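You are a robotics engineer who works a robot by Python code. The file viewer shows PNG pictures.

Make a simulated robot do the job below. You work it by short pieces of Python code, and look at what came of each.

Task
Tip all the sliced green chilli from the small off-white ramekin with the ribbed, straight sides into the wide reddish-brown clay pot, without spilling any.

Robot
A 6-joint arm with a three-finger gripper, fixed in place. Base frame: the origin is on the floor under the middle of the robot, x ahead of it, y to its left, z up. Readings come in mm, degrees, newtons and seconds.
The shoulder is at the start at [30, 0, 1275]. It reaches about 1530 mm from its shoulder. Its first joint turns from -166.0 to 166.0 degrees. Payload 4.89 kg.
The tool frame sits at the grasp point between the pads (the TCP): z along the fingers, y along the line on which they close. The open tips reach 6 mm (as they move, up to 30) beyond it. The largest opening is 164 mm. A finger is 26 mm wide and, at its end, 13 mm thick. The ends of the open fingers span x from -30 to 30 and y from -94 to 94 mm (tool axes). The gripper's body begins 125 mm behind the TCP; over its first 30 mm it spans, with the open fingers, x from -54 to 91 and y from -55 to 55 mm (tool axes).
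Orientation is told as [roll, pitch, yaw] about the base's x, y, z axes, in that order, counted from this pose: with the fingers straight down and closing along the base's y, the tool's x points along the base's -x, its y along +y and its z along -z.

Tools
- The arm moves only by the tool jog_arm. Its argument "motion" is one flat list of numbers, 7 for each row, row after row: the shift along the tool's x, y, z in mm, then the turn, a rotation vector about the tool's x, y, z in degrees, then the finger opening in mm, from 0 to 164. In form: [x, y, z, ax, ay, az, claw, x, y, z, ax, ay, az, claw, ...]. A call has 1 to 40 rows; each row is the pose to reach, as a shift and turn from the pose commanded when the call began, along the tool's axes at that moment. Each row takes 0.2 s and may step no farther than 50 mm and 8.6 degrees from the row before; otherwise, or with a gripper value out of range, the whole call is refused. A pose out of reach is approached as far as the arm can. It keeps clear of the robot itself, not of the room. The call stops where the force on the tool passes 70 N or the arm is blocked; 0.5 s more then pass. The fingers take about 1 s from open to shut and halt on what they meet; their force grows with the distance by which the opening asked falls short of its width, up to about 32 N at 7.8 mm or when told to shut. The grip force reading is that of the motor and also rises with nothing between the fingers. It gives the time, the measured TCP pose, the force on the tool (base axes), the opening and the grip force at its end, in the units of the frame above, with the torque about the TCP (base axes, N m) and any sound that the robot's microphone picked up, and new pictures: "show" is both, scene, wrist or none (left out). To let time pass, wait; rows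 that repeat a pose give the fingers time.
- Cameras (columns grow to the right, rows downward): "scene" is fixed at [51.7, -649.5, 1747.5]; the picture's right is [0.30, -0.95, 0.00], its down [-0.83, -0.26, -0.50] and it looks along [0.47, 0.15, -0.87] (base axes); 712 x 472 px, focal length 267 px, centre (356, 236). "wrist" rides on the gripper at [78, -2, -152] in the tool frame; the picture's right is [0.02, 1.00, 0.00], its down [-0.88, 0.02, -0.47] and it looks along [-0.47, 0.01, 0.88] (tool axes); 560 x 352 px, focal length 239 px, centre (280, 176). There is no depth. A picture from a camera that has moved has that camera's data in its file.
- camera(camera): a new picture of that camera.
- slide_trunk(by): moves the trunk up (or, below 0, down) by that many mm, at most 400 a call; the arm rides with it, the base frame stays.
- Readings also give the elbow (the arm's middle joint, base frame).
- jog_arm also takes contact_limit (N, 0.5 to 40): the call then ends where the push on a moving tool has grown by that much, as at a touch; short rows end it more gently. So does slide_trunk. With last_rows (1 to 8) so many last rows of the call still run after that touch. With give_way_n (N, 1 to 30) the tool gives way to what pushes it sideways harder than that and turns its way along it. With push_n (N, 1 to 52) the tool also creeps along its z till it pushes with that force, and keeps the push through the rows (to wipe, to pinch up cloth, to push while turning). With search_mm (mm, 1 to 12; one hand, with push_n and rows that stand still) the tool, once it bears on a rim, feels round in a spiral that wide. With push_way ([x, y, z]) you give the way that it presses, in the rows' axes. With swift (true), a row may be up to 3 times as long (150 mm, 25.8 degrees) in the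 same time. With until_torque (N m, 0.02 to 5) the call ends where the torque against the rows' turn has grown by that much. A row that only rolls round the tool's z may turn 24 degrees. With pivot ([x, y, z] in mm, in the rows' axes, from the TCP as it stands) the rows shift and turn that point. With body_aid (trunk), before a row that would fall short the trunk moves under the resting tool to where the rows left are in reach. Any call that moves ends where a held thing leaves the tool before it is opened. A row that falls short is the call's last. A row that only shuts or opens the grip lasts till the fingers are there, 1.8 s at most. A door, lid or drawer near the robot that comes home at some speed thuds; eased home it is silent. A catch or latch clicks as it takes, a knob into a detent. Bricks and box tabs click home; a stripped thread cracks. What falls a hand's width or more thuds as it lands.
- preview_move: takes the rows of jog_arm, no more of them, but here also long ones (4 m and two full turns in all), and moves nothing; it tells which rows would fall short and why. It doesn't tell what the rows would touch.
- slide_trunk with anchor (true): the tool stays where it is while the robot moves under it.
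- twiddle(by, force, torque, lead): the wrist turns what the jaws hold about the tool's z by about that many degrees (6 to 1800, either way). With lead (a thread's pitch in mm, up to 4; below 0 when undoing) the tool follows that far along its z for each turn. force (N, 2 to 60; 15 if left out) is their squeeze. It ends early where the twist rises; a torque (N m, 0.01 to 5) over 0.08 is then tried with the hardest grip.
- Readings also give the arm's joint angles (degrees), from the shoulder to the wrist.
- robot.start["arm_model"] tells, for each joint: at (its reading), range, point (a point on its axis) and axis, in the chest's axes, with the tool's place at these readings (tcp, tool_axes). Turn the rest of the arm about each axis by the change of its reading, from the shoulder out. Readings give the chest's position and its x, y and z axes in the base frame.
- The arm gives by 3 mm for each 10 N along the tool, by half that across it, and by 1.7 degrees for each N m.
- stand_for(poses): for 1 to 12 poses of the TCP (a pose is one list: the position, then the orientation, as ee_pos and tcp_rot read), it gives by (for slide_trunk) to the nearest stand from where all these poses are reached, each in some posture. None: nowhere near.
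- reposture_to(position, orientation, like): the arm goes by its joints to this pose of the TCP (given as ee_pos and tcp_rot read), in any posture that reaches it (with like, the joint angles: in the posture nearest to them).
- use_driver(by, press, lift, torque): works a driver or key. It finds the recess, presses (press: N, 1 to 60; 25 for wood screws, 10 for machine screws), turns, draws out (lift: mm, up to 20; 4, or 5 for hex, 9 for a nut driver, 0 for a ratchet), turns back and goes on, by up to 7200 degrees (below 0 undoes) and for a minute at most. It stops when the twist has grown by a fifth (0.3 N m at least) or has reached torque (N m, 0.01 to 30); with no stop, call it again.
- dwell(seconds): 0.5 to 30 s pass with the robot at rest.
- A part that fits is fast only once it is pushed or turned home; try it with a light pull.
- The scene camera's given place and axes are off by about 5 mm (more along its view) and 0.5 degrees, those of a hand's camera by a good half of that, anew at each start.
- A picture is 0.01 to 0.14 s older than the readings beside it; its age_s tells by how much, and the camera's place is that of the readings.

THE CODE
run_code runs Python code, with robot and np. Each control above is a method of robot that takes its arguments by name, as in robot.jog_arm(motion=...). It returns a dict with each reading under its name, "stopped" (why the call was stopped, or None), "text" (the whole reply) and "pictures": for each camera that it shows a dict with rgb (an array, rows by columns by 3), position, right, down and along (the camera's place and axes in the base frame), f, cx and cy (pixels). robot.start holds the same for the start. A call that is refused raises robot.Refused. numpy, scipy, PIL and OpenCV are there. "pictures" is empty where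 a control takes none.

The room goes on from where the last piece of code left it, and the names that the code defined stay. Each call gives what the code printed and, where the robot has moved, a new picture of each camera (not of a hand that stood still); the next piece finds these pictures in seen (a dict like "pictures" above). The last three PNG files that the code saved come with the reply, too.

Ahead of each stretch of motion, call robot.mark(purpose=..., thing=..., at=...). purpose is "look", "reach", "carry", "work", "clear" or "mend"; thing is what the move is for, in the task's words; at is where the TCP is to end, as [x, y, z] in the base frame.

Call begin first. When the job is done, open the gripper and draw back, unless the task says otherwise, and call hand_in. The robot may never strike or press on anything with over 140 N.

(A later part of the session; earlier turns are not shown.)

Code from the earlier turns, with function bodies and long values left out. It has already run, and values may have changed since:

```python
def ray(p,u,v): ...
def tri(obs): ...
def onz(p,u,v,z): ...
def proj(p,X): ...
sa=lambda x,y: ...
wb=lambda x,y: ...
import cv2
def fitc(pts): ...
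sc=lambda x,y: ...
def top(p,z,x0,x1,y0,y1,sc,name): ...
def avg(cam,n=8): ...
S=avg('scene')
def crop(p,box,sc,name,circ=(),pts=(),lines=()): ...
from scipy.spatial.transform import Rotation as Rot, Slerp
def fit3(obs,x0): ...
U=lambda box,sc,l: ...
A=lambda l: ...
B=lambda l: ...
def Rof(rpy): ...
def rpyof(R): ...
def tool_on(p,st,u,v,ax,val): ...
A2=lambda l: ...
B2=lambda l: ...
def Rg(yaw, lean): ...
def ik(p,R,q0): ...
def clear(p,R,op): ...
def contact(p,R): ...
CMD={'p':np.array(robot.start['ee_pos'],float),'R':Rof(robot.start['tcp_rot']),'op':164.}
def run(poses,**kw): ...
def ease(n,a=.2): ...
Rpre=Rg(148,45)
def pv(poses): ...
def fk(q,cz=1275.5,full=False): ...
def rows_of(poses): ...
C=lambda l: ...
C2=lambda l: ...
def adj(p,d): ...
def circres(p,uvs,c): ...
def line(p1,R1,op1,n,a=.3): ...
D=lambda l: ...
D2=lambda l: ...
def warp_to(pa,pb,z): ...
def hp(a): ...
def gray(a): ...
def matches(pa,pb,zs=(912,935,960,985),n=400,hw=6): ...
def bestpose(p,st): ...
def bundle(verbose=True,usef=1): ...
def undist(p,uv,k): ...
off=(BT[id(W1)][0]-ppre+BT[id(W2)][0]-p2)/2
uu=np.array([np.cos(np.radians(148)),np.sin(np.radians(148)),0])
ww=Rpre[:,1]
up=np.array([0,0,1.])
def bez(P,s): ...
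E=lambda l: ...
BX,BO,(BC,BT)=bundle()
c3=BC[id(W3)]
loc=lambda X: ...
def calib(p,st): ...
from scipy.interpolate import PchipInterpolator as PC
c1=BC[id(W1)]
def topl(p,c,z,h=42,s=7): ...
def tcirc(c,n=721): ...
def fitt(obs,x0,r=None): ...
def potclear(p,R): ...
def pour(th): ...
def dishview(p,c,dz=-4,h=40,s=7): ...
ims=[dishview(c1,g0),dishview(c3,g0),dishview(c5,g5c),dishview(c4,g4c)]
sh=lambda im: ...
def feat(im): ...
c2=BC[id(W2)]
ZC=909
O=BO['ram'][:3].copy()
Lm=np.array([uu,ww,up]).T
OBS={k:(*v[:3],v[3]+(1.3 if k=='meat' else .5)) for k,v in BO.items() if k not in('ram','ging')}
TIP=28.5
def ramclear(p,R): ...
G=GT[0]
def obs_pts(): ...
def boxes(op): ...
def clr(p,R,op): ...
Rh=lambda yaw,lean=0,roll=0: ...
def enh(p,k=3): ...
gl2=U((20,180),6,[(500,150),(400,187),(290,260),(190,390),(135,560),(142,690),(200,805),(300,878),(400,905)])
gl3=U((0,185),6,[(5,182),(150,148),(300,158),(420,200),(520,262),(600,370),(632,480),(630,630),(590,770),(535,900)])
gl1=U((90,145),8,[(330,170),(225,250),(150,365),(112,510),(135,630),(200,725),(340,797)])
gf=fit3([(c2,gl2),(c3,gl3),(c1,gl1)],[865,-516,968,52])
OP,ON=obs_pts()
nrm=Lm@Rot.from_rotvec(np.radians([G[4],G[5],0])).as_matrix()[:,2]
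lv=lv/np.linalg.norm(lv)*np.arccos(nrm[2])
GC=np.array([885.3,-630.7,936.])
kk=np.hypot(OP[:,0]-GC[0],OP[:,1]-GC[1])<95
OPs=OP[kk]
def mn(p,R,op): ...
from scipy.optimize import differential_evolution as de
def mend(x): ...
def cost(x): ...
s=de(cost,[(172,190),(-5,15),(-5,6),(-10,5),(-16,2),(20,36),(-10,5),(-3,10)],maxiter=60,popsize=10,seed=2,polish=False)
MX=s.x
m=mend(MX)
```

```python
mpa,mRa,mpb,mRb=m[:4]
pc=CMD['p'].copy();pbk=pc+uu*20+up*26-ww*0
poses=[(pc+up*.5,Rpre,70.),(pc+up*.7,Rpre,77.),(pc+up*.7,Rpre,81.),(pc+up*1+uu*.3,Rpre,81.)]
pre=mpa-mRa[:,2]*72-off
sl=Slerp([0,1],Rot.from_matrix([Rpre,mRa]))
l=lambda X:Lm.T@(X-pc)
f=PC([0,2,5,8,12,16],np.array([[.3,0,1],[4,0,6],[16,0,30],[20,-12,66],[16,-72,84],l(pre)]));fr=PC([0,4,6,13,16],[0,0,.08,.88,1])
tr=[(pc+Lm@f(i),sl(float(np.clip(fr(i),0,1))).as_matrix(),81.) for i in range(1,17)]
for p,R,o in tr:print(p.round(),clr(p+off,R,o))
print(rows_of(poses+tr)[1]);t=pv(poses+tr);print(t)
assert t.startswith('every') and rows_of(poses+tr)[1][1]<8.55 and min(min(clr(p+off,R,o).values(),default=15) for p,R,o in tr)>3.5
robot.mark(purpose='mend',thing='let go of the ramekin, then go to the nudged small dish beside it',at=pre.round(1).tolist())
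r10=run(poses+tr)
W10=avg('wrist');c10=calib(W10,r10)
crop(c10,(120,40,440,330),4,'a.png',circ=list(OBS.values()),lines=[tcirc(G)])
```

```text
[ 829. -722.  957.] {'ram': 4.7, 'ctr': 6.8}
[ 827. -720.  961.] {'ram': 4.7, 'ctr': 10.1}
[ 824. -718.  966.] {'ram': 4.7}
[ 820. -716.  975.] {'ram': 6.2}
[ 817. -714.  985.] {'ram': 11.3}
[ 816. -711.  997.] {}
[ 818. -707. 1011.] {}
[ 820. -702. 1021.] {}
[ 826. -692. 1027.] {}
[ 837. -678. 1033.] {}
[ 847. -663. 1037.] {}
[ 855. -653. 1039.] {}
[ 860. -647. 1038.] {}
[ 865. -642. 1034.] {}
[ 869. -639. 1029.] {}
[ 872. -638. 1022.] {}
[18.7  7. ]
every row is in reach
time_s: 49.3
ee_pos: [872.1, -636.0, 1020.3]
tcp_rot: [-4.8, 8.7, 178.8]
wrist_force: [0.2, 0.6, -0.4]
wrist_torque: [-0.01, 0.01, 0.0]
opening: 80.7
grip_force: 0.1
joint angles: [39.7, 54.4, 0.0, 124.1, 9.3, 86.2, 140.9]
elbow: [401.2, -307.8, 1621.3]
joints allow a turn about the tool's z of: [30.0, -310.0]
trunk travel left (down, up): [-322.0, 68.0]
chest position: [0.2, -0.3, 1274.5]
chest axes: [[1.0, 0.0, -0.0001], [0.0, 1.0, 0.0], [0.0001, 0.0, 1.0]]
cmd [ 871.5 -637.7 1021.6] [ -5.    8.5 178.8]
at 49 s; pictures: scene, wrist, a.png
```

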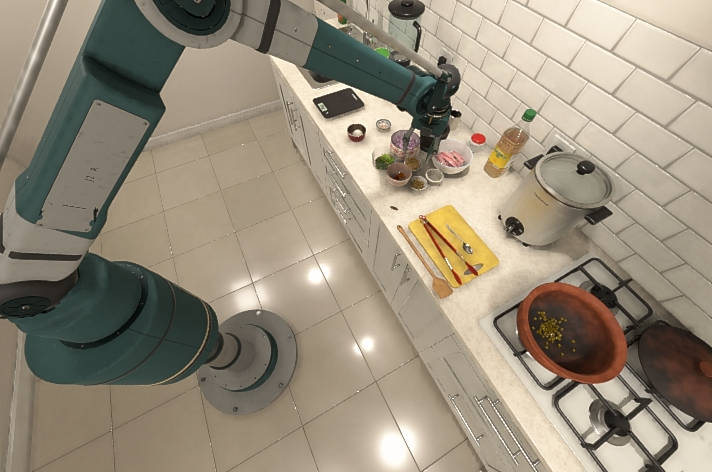

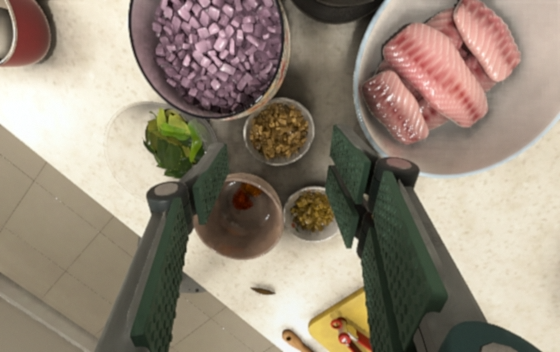

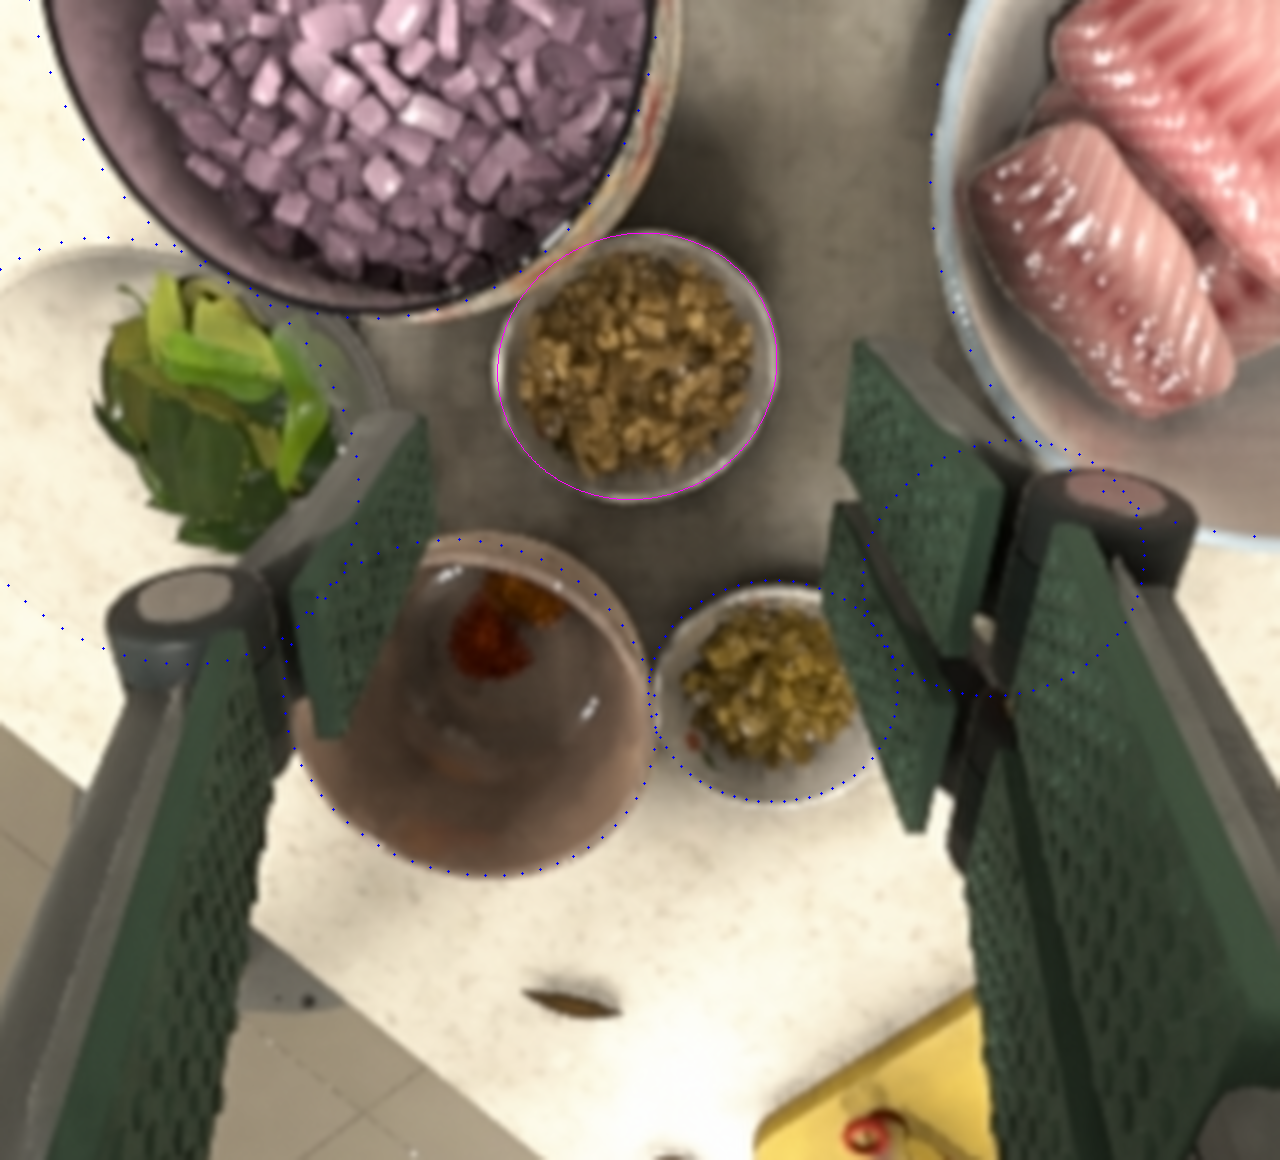

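```python
pa_=mpa-off+[0,.3,0]
robot.mark(purpose='mend',thing='nudged small dish beside the ramekin',at=pa_.round(1).tolist())
r11=run(line(pa_,mRa,81,16,.15),contact_limit=4)
W11=avg('wrist',4);c11=calib(W11,r11)
q=dict(c11);q['rgb']=255*(c11['rgb']/255)**.7
crop(q,(150,60,410,290),5,'a.png',circ=list(OBS.values()),lines=[tcirc(G)])
```

```text
time_s: 52.9
ee_pos: [882.7, -631.0, 949.5]
tcp_rot: [-4.8, 8.9, 178.8]
wrist_force: [-0.1, 0.0, 0.6]
wrist_torque: [-0.03, -0.04, 0.0]
opening: 80.7
grip_force: 0.0
joint angles: [39.1, 59.1, 0.0, 128.1, 9.3, 86.1, 141.5]
elbow: [424.8, -320.8, 1580.0]
joints allow a turn about the tool's z of: [30.0, -310.0]
trunk travel left (down, up): [-322.0, 68.0]
chest position: [0.1, -0.4, 1274.5]
chest axes: [[1.0, 0.0, 0.0], [0.0, 1.0, 0.0001], [0.0, -0.0001, 1.0]]
cmd [ 882.2 -631.4  950.6] [ -5.    8.5 178.8]
at 53 s; pictures: scene, wrist, a.png
```

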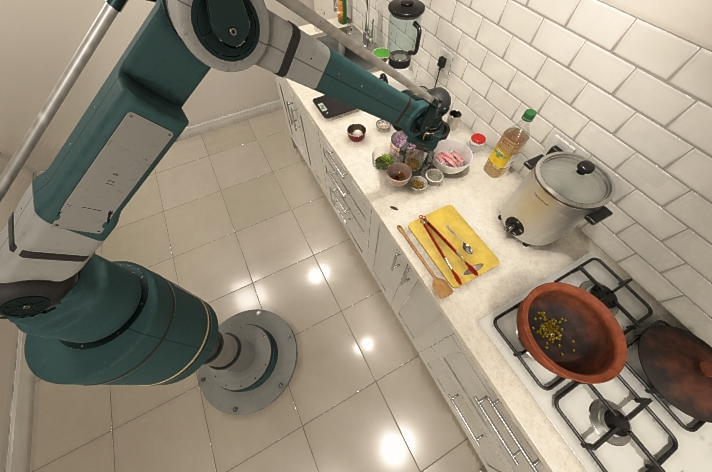

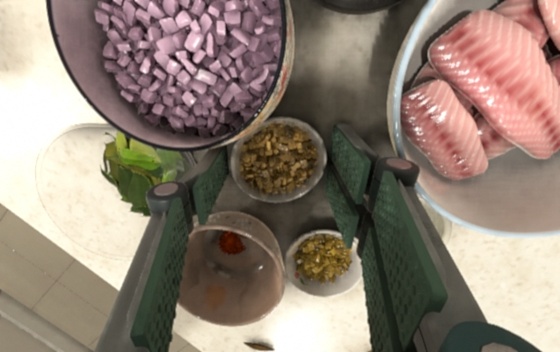

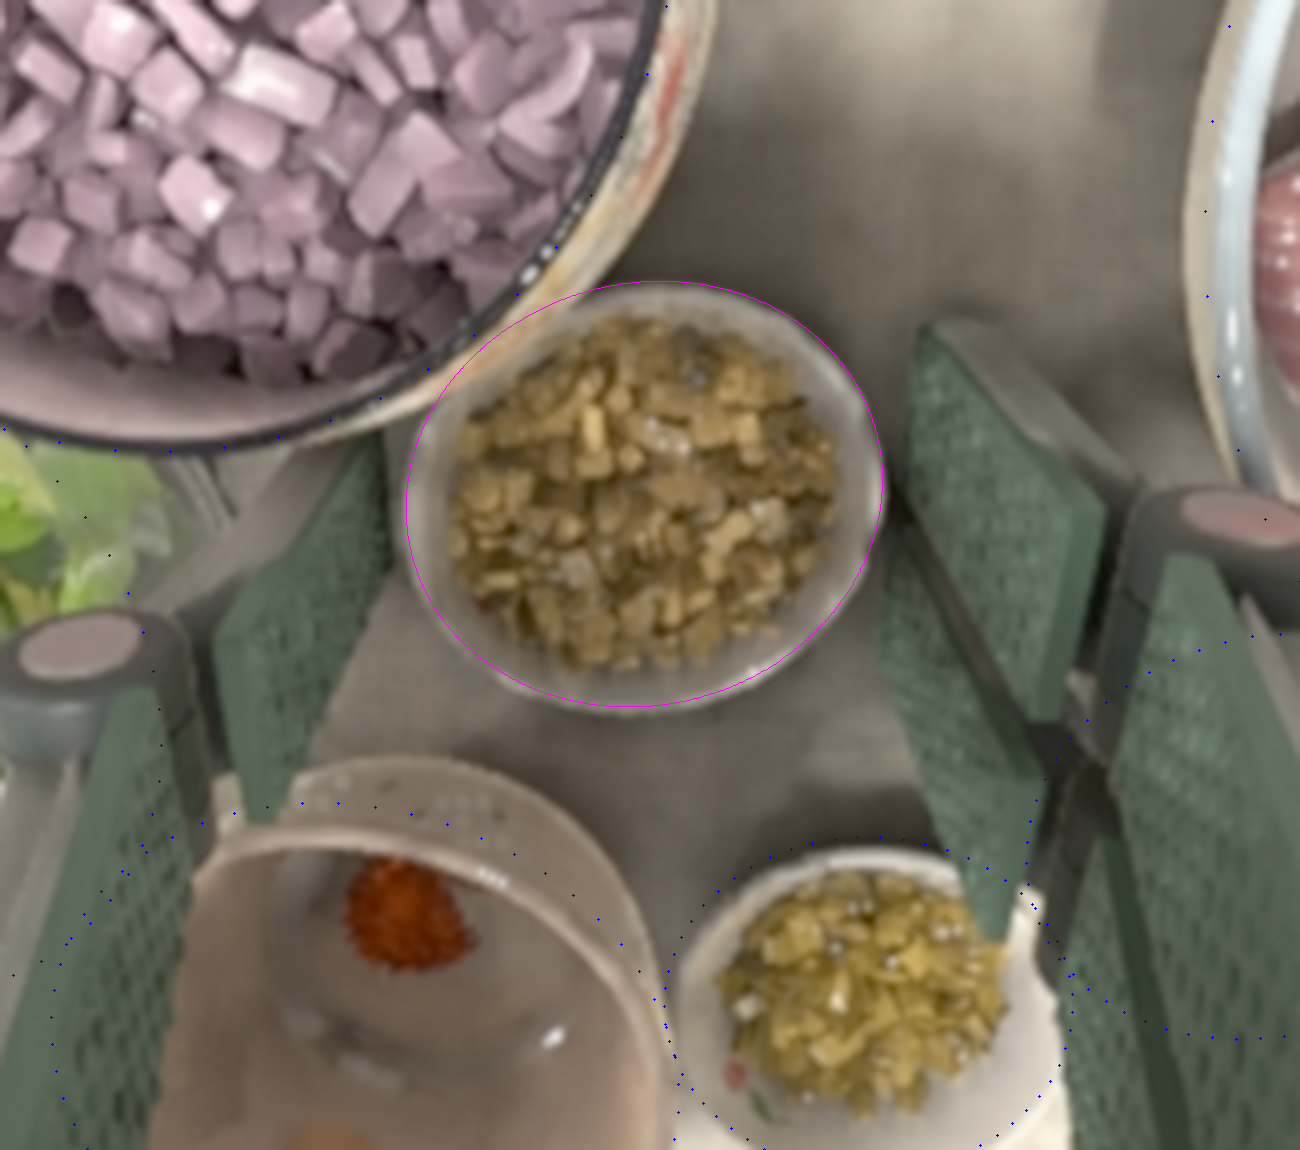

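```python
pb_=mpb-off
sl=Slerp([0,1],Rot.from_matrix([mRa,mRb]));pa2=pa_+up*.6
mv=[(pa2+(pb_-pa2)*np.array([min(1,s*1.3),min(1,s*1.3),s])+np.array([-1.5,0,2.5])*np.sin(np.pi*s),sl(min(s,1)).as_matrix(),65.) for s in ease(13,.3)]
for p,R,o in mv:print(clr(p+off,R,71))
robot.mark(purpose='mend',thing='nudged small dish: level it and turn it back',at=pb_.round(1).tolist())
r12=run([(pa_,mRa,77.),(pa_+up*.3,mRa,73.),(pa2,mRa,69.),(pa2,mRa,65.)],show='wrist')
crop(r12['pictures']['wrist'],(150,60,410,290),4,'b.png')
assert 67.5<r12['opening']<74 and r12['grip_force']>6 and min(min(clr(p+off,R,71).values(),default=15) for p,R,o in mv)>3
r13=run(mv)
W13=avg('wrist',4);c13=calib(W13,r13)
q=dict(c13);q['rgb']=255*(c13['rgb']/255)**.7
crop(q,(150,60,410,290),5,'a.png',circ=list(OBS.values()))
```

```text
{'ctr': 5.6, 'onion': 6.1, 'meat': 10.4, 'ram': 13.3}
{'ctr': 6.3, 'onion': 7.3, 'meat': 10.1, 'ram': 12.7}
{'ctr': 7.5, 'onion': 9.1, 'meat': 9.9, 'ram': 11.8}
{'ctr': 9.1, 'meat': 9.8, 'ram': 10.7, 'onion': 11.6}
{'meat': 10.0, 'ram': 10.1, 'ctr': 10.7, 'onion': 14.2}
{'ram': 10.0, 'meat': 10.5, 'ctr': 12.0, 'pink': 13.6}
{'ram': 10.6, 'meat': 10.8, 'pink': 12.3, 'ctr': 12.3}
{'meat': 10.6, 'ctr': 10.8, 'pink': 11.3, 'ram': 11.6}
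{'ctr': 8.7, 'meat': 9.9, 'pink': 10.5, 'ram': 13.0}
{'ctr': 6.8, 'pink': 9.2, 'meat': 10.0, 'ram': 14.9}
{'ctr': 5.4, 'pink': 8.4, 'meat': 9.7}
{'ctr': 4.5, 'pink': 8.0, 'meat': 9.5}
{'ctr': 4.2, 'pink': 7.8, 'meat': 9.4}
time_s: 54.1
ee_pos: [882.3, -630.8, 951.3]
tcp_rot: [-4.6, 8.4, 178.9]
wrist_force: [-0.1, -0.3, 0.7]
wrist_torque: [-0.01, 0.02, 0.01]
opening: 69.7
grip_force: 17.7
joint angles: [38.9, 59.2, 0.0, 127.9, 8.8, 86.3, 141.6]
elbow: [424.2, -320.3, 1577.9]
joints allow a turn about the tool's z of: [30.0, -310.0]
trunk travel left (down, up): [-322.0, 68.0]
chest position: [0.1, -0.3, 1274.5]
chest axes: [[1.0, 0.0, 0.0], [0.0, 1.0, 0.0], [0.0, 0.0, 1.0]]
cmd [ 882.2 -631.4  951.2] [ -5.    8.5 178.8]
time_s: 57.0
ee_pos: [888.0, -639.9, 946.5]
tcp_rot: [3.5, -5.6, -152.1]
wrist_force: [-1.4, -0.3, 5.4]
wrist_torque: [-0.09, 0.03, -0.02]
opening: 69.7
grip_force: 17.0
joint angles: [34.9, 61.5, 0.0, 125.4, -6.7, 89.4, 117.1]
elbow: [456.1, -297.5, 1555.3]
joints allow a turn about the tool's z of: [50.0, -280.0]
trunk travel left (down, up): [-322.0, 68.0]
chest position: [-0.2, -0.1, 1274.6]
chest axes: [[1.0, 0.0, 0.0003], [0.0, 1.0, -0.0002], [-0.0003, 0.0002, 1.0]]
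cmd [ 887.4 -640.2  945.9] [   3.3   -5.8 -151.8]
at 58 s; pictures: scene, wrist, b.png, a.png
```

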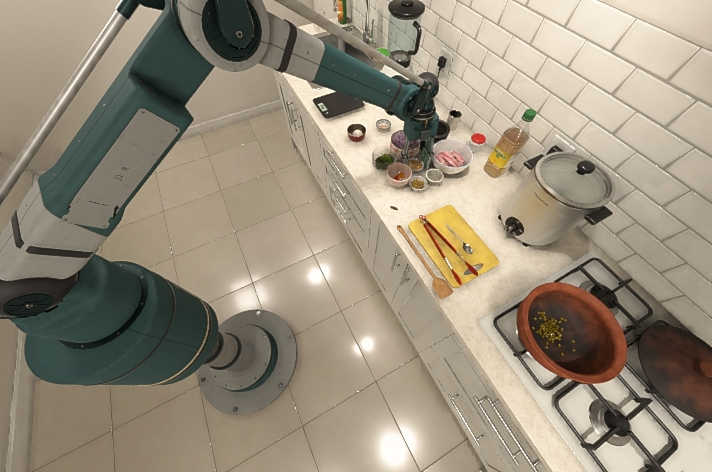

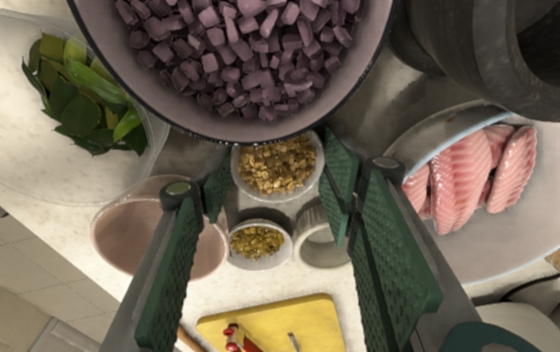

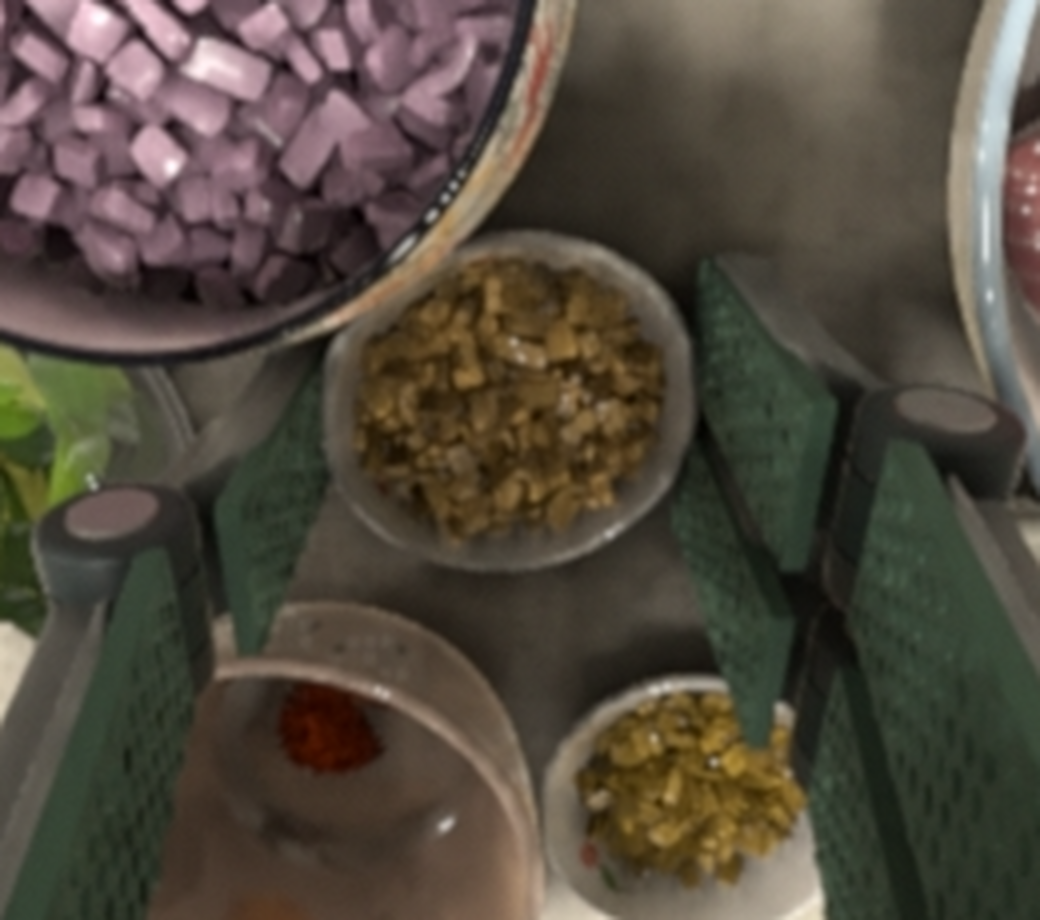

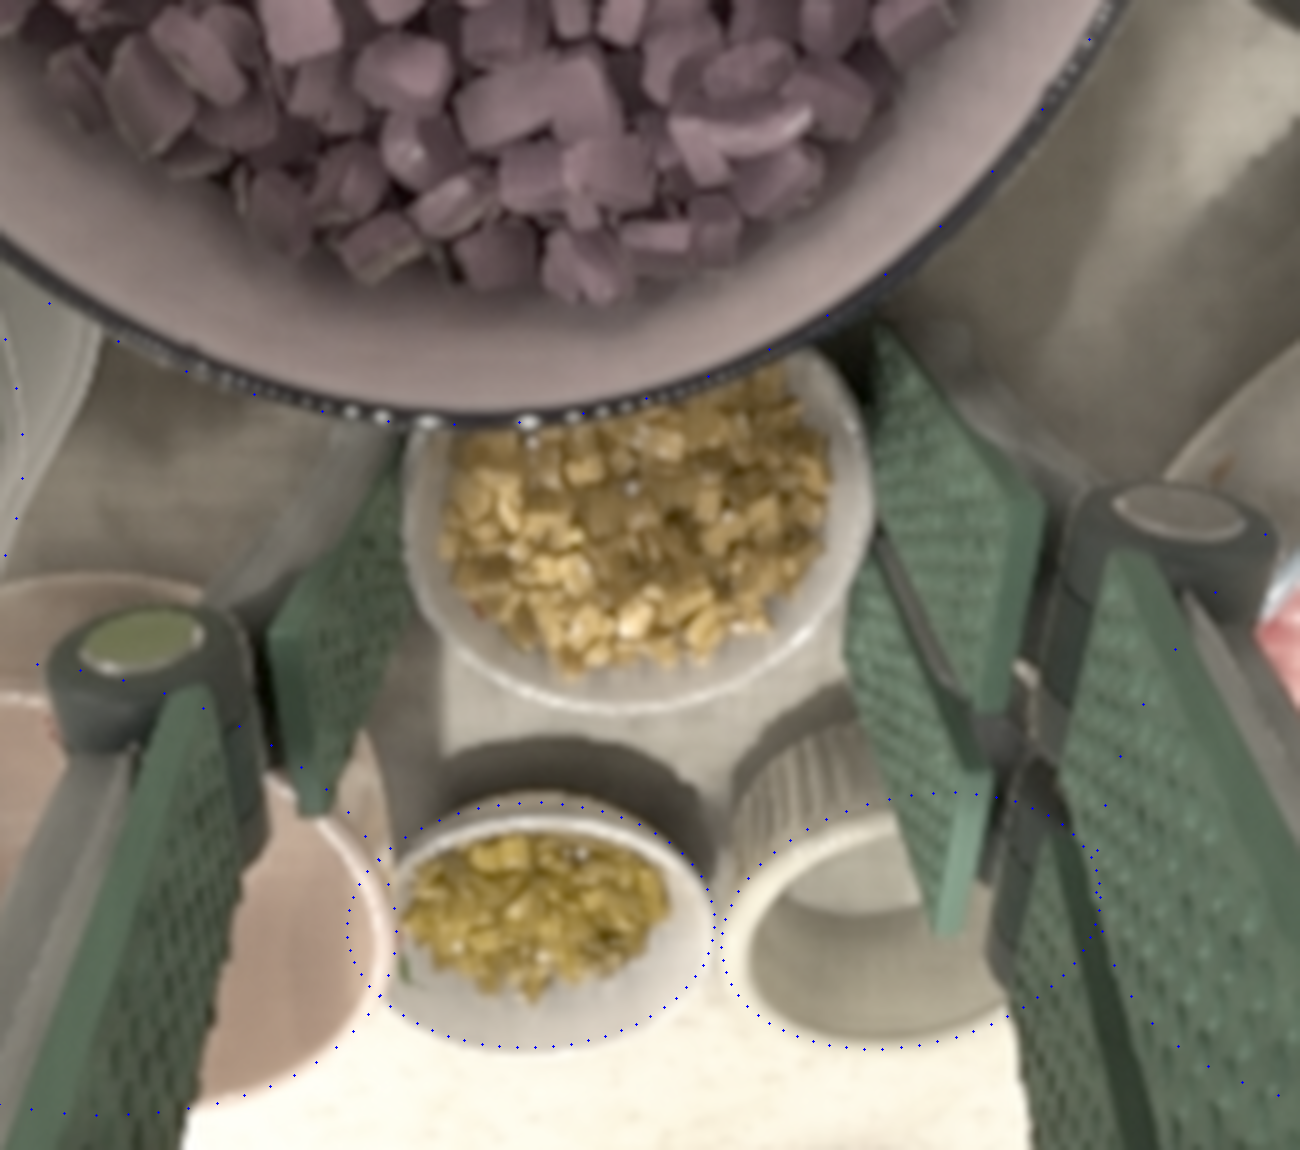

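```python
pc=CMD['p'].copy();Rc=CMD['R'].copy();zb=-Rc[:,2]
poses=[(pc+up*.4,Rc,72.),(pc+up*.6,Rc,76.),(pc+up*.6,Rc,79.),(pc+zb*1,Rc,79.)]
f=PC([0,2,6,9,12,16],np.array([zb*1,zb*7,zb*40,zb*78,zb*125+[-20,8,0],zb*165+[-60,25,0]]));fo=PC([0,9,16],[79,79,164])
tr=[(pc+f(i),Rc,float(np.clip(fo(i),0,164))) for i in range(1,17)]
cl=[min(clr(p+off,R,o).values(),default=15) for p,R,o in tr];print(cl);t=pv(poses+tr);print(t)
assert min(cl)>3.5 and t.startswith('every')
robot.mark(purpose='clear',thing='small dish and ramekin on the counter',at=tr[-1][0].round(1).tolist())
r14=run(poses+tr)
W14=avg('wrist');S14=avg('scene');c14=calib(W14,r14)
crop(c14,(170,0,410,190),5,'a.png',circ=list(OBS.values())+[BO['ging']])
d=np.abs(S14['rgb']*S['rgb'][:,500:].mean()/S14['rgb'][:,500:].mean()-S['rgb'])*5
q=dict(S);q['rgb']=d;crop(q,(330,80,712,472),3,'b.png')
crop(S14,(365,120,485,210),9,'c.png')
```

```text
[5.2, 5.2, 5.2, 5.2, 5.6, 6.0, 8.2, 12.2, 15, 15, 15, 15, 15, 15, 15, 15]
every row is in reach
time_s: 62.9
ee_pos: [836.8, -598.1, 1110.5]
tcp_rot: [3.2, -5.9, -151.8]
wrist_force: [0.0, 1.1, -0.1]
wrist_torque: [0.03, -0.06, 0.02]
opening: 164.0
grip_force: 0.1
joint angles: [34.6, 46.7, 0.0, 120.4, -6.8, 89.7, 117.0]
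elbow: [383.7, -244.3, 1682.6]
joints allow a turn about the tool's z of: [50.0, -290.0]
trunk travel left (down, up): [-322.0, 68.0]
chest position: [-0.1, -0.2, 1274.5]
chest axes: [[1.0, 0.0, 0.0002], [0.0, 1.0, -0.0001], [-0.0002, 0.0001, 1.0]]
cmd [ 837.6 -598.8 1109.8] [   3.3   -5.8 -151.8]
at 63 s; pictures: scene, wrist, a.png, b.png, c.png
```

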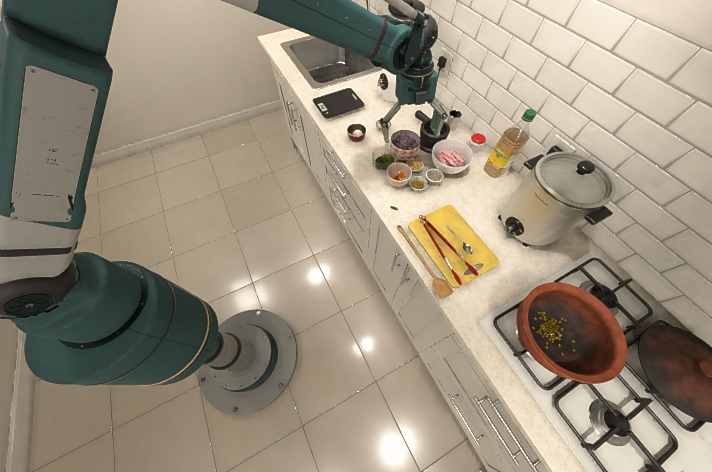

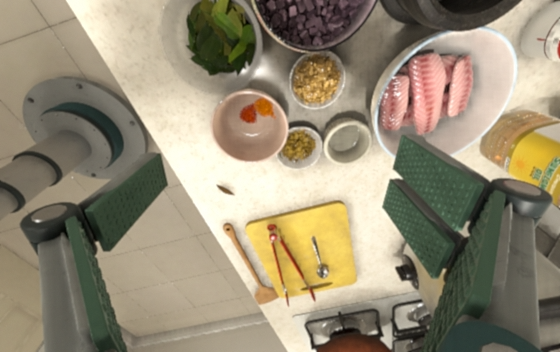

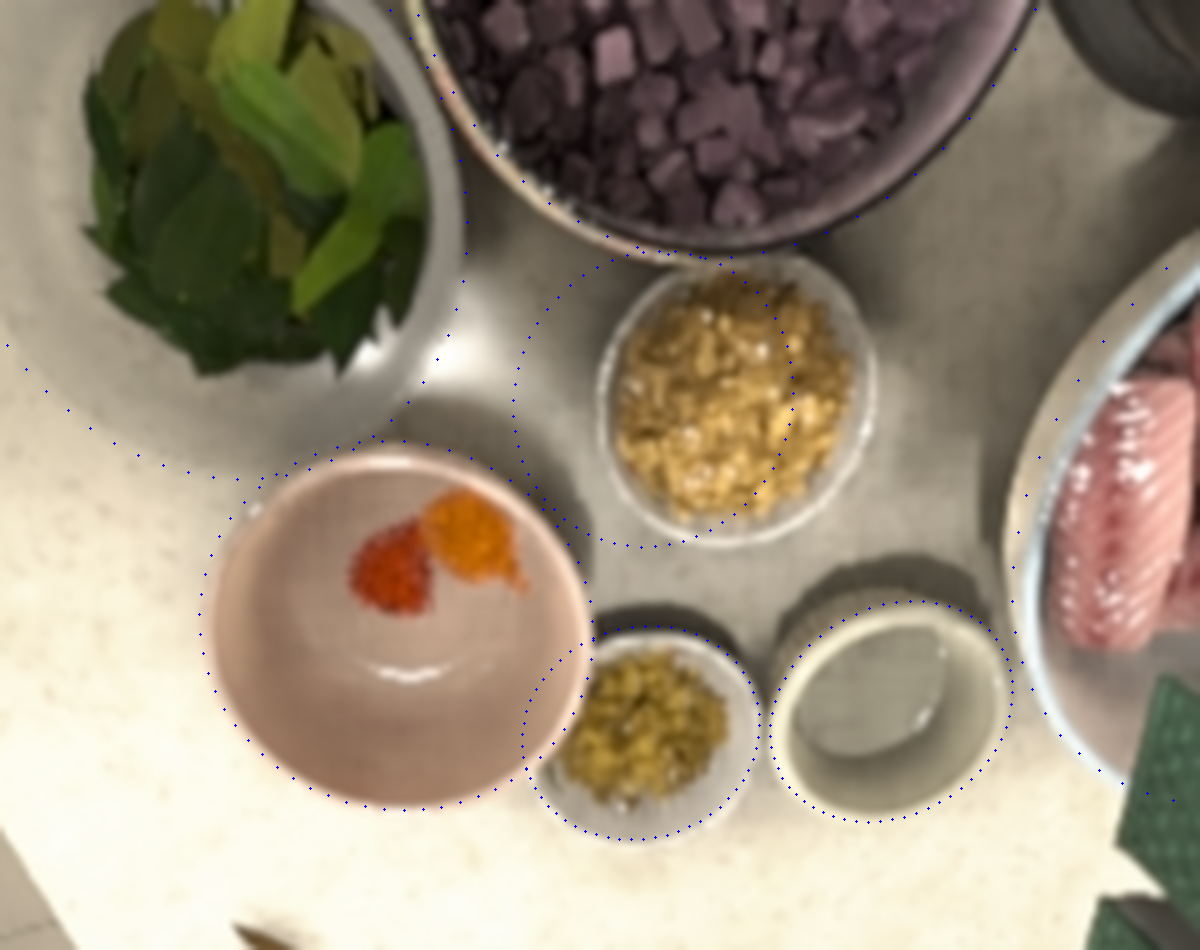

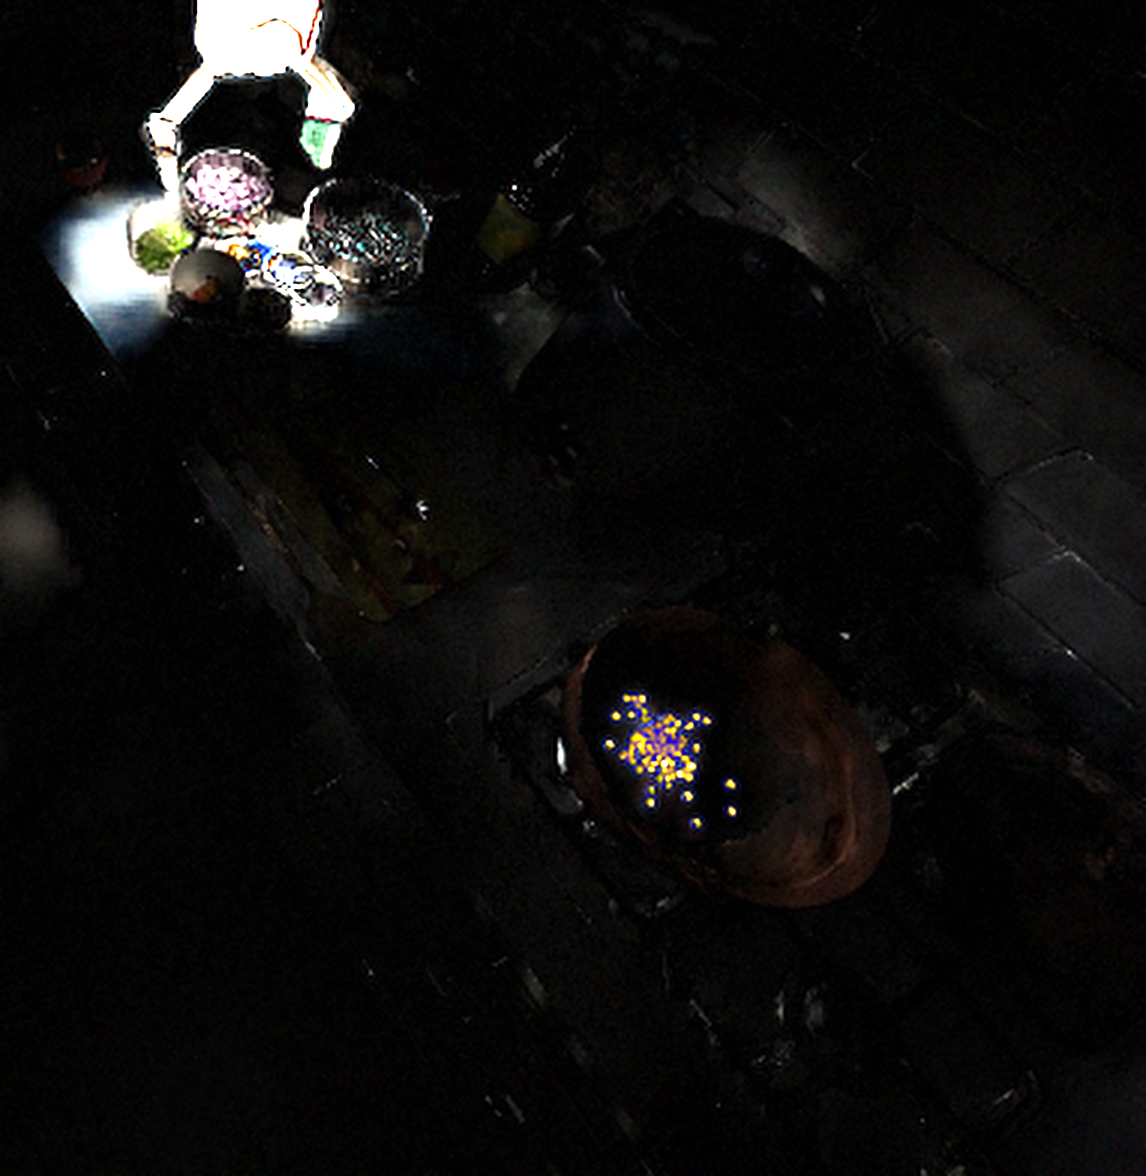

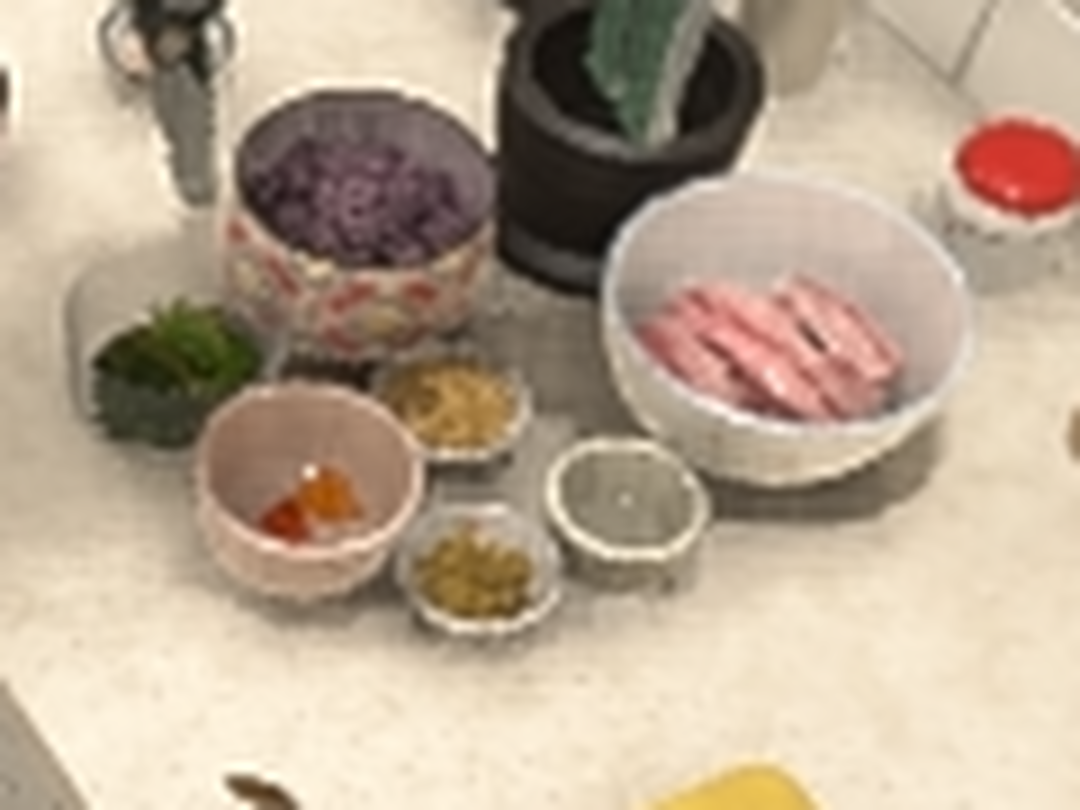

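```python
g14=U((170,0),5,[(670,270),(620,330),(597,410),(612,480),(660,530),(725,546),(795,527),(855,465),(877,385),(860,315),(810,260)])
GF=fitt([(c14,g14)],[886,-641,929,36,0,0],35.9);print(GF,'moved',np.hypot(*(GF[0][:2]-BO['ging'][:2])).round(1))
imf=dishview(c14,GF[0])
for i in (0,1,2):
    fa,ma=feat(ims[i]);fb,mb=feat(imf);fa,ma,fb,mb=[x[::4,::4].astype(np.float32) for x in (fa,ma,fb,mb)];o=[]
    for ang in range(-180,180,2):
        T=cv2.getRotationMatrix2D((70,70),ang,1);A_=cv2.warpAffine(fa*ma,T,(140,140))
        c=cv2.matchTemplate(np.pad(fb*mb,8),A_,cv2.TM_CCORR_NORMED);o.append((round(float(c.max()),2),ang))
    print(i,sorted(o)[::-1][:5])
rc=fitc([onz(c14,u,v,942.5) for u,v in U((170,0),5,[(780,735),(815,655),(905,612),(985,640),(1000,705),(955,785),(870,812),(800,788)])]);print('ramekin',rc[:2],np.hypot(*(rc[0]-O[:2])).round(1))
for nm,b in (('meat',(430,136,476,178)),('onion',(388,128,422,158))):
    g=lambda p:hp(p['rgb'])[b[1]:b[3],b[0]:b[2]]
    _,T=cv2.findTransformECC(g(S),g(S14),np.eye(2,3,dtype=np.float32),cv2.MOTION_TRANSLATION);print(nm,T[:,2].round(2),'px, about 4.5 mm each')
```

```text
(array([ 886.4, -638.8,  935.9,   35.9,    1.3,   -3.3]), array([  3.7, -57.1, 935.9]), 0.19) moved 20.3
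0 [(0.29, -4), (0.28, -6), (0.27, -2), (0.24, -8), (0.21, 0)]
1 [(0.18, -92), (0.18, -94), (0.17, -90), (0.16, -96), (0.15, -88)]
2 [(0.51, 30), (0.47, 32), (0.47, 28), (0.38, 34), (0.37, 26)]
ramekin (array([ 837.7, -726.1]), np.float64(32.4)) 42.7
meat [ 0.53 -0.03] px, about 4.5 mm each
onion [ 0.15 -0.36] px, about 4.5 mm each
at 63 s; pictures: none, as the robot has not moved
```

Request:
hand_in()

```text
Handed in.
```

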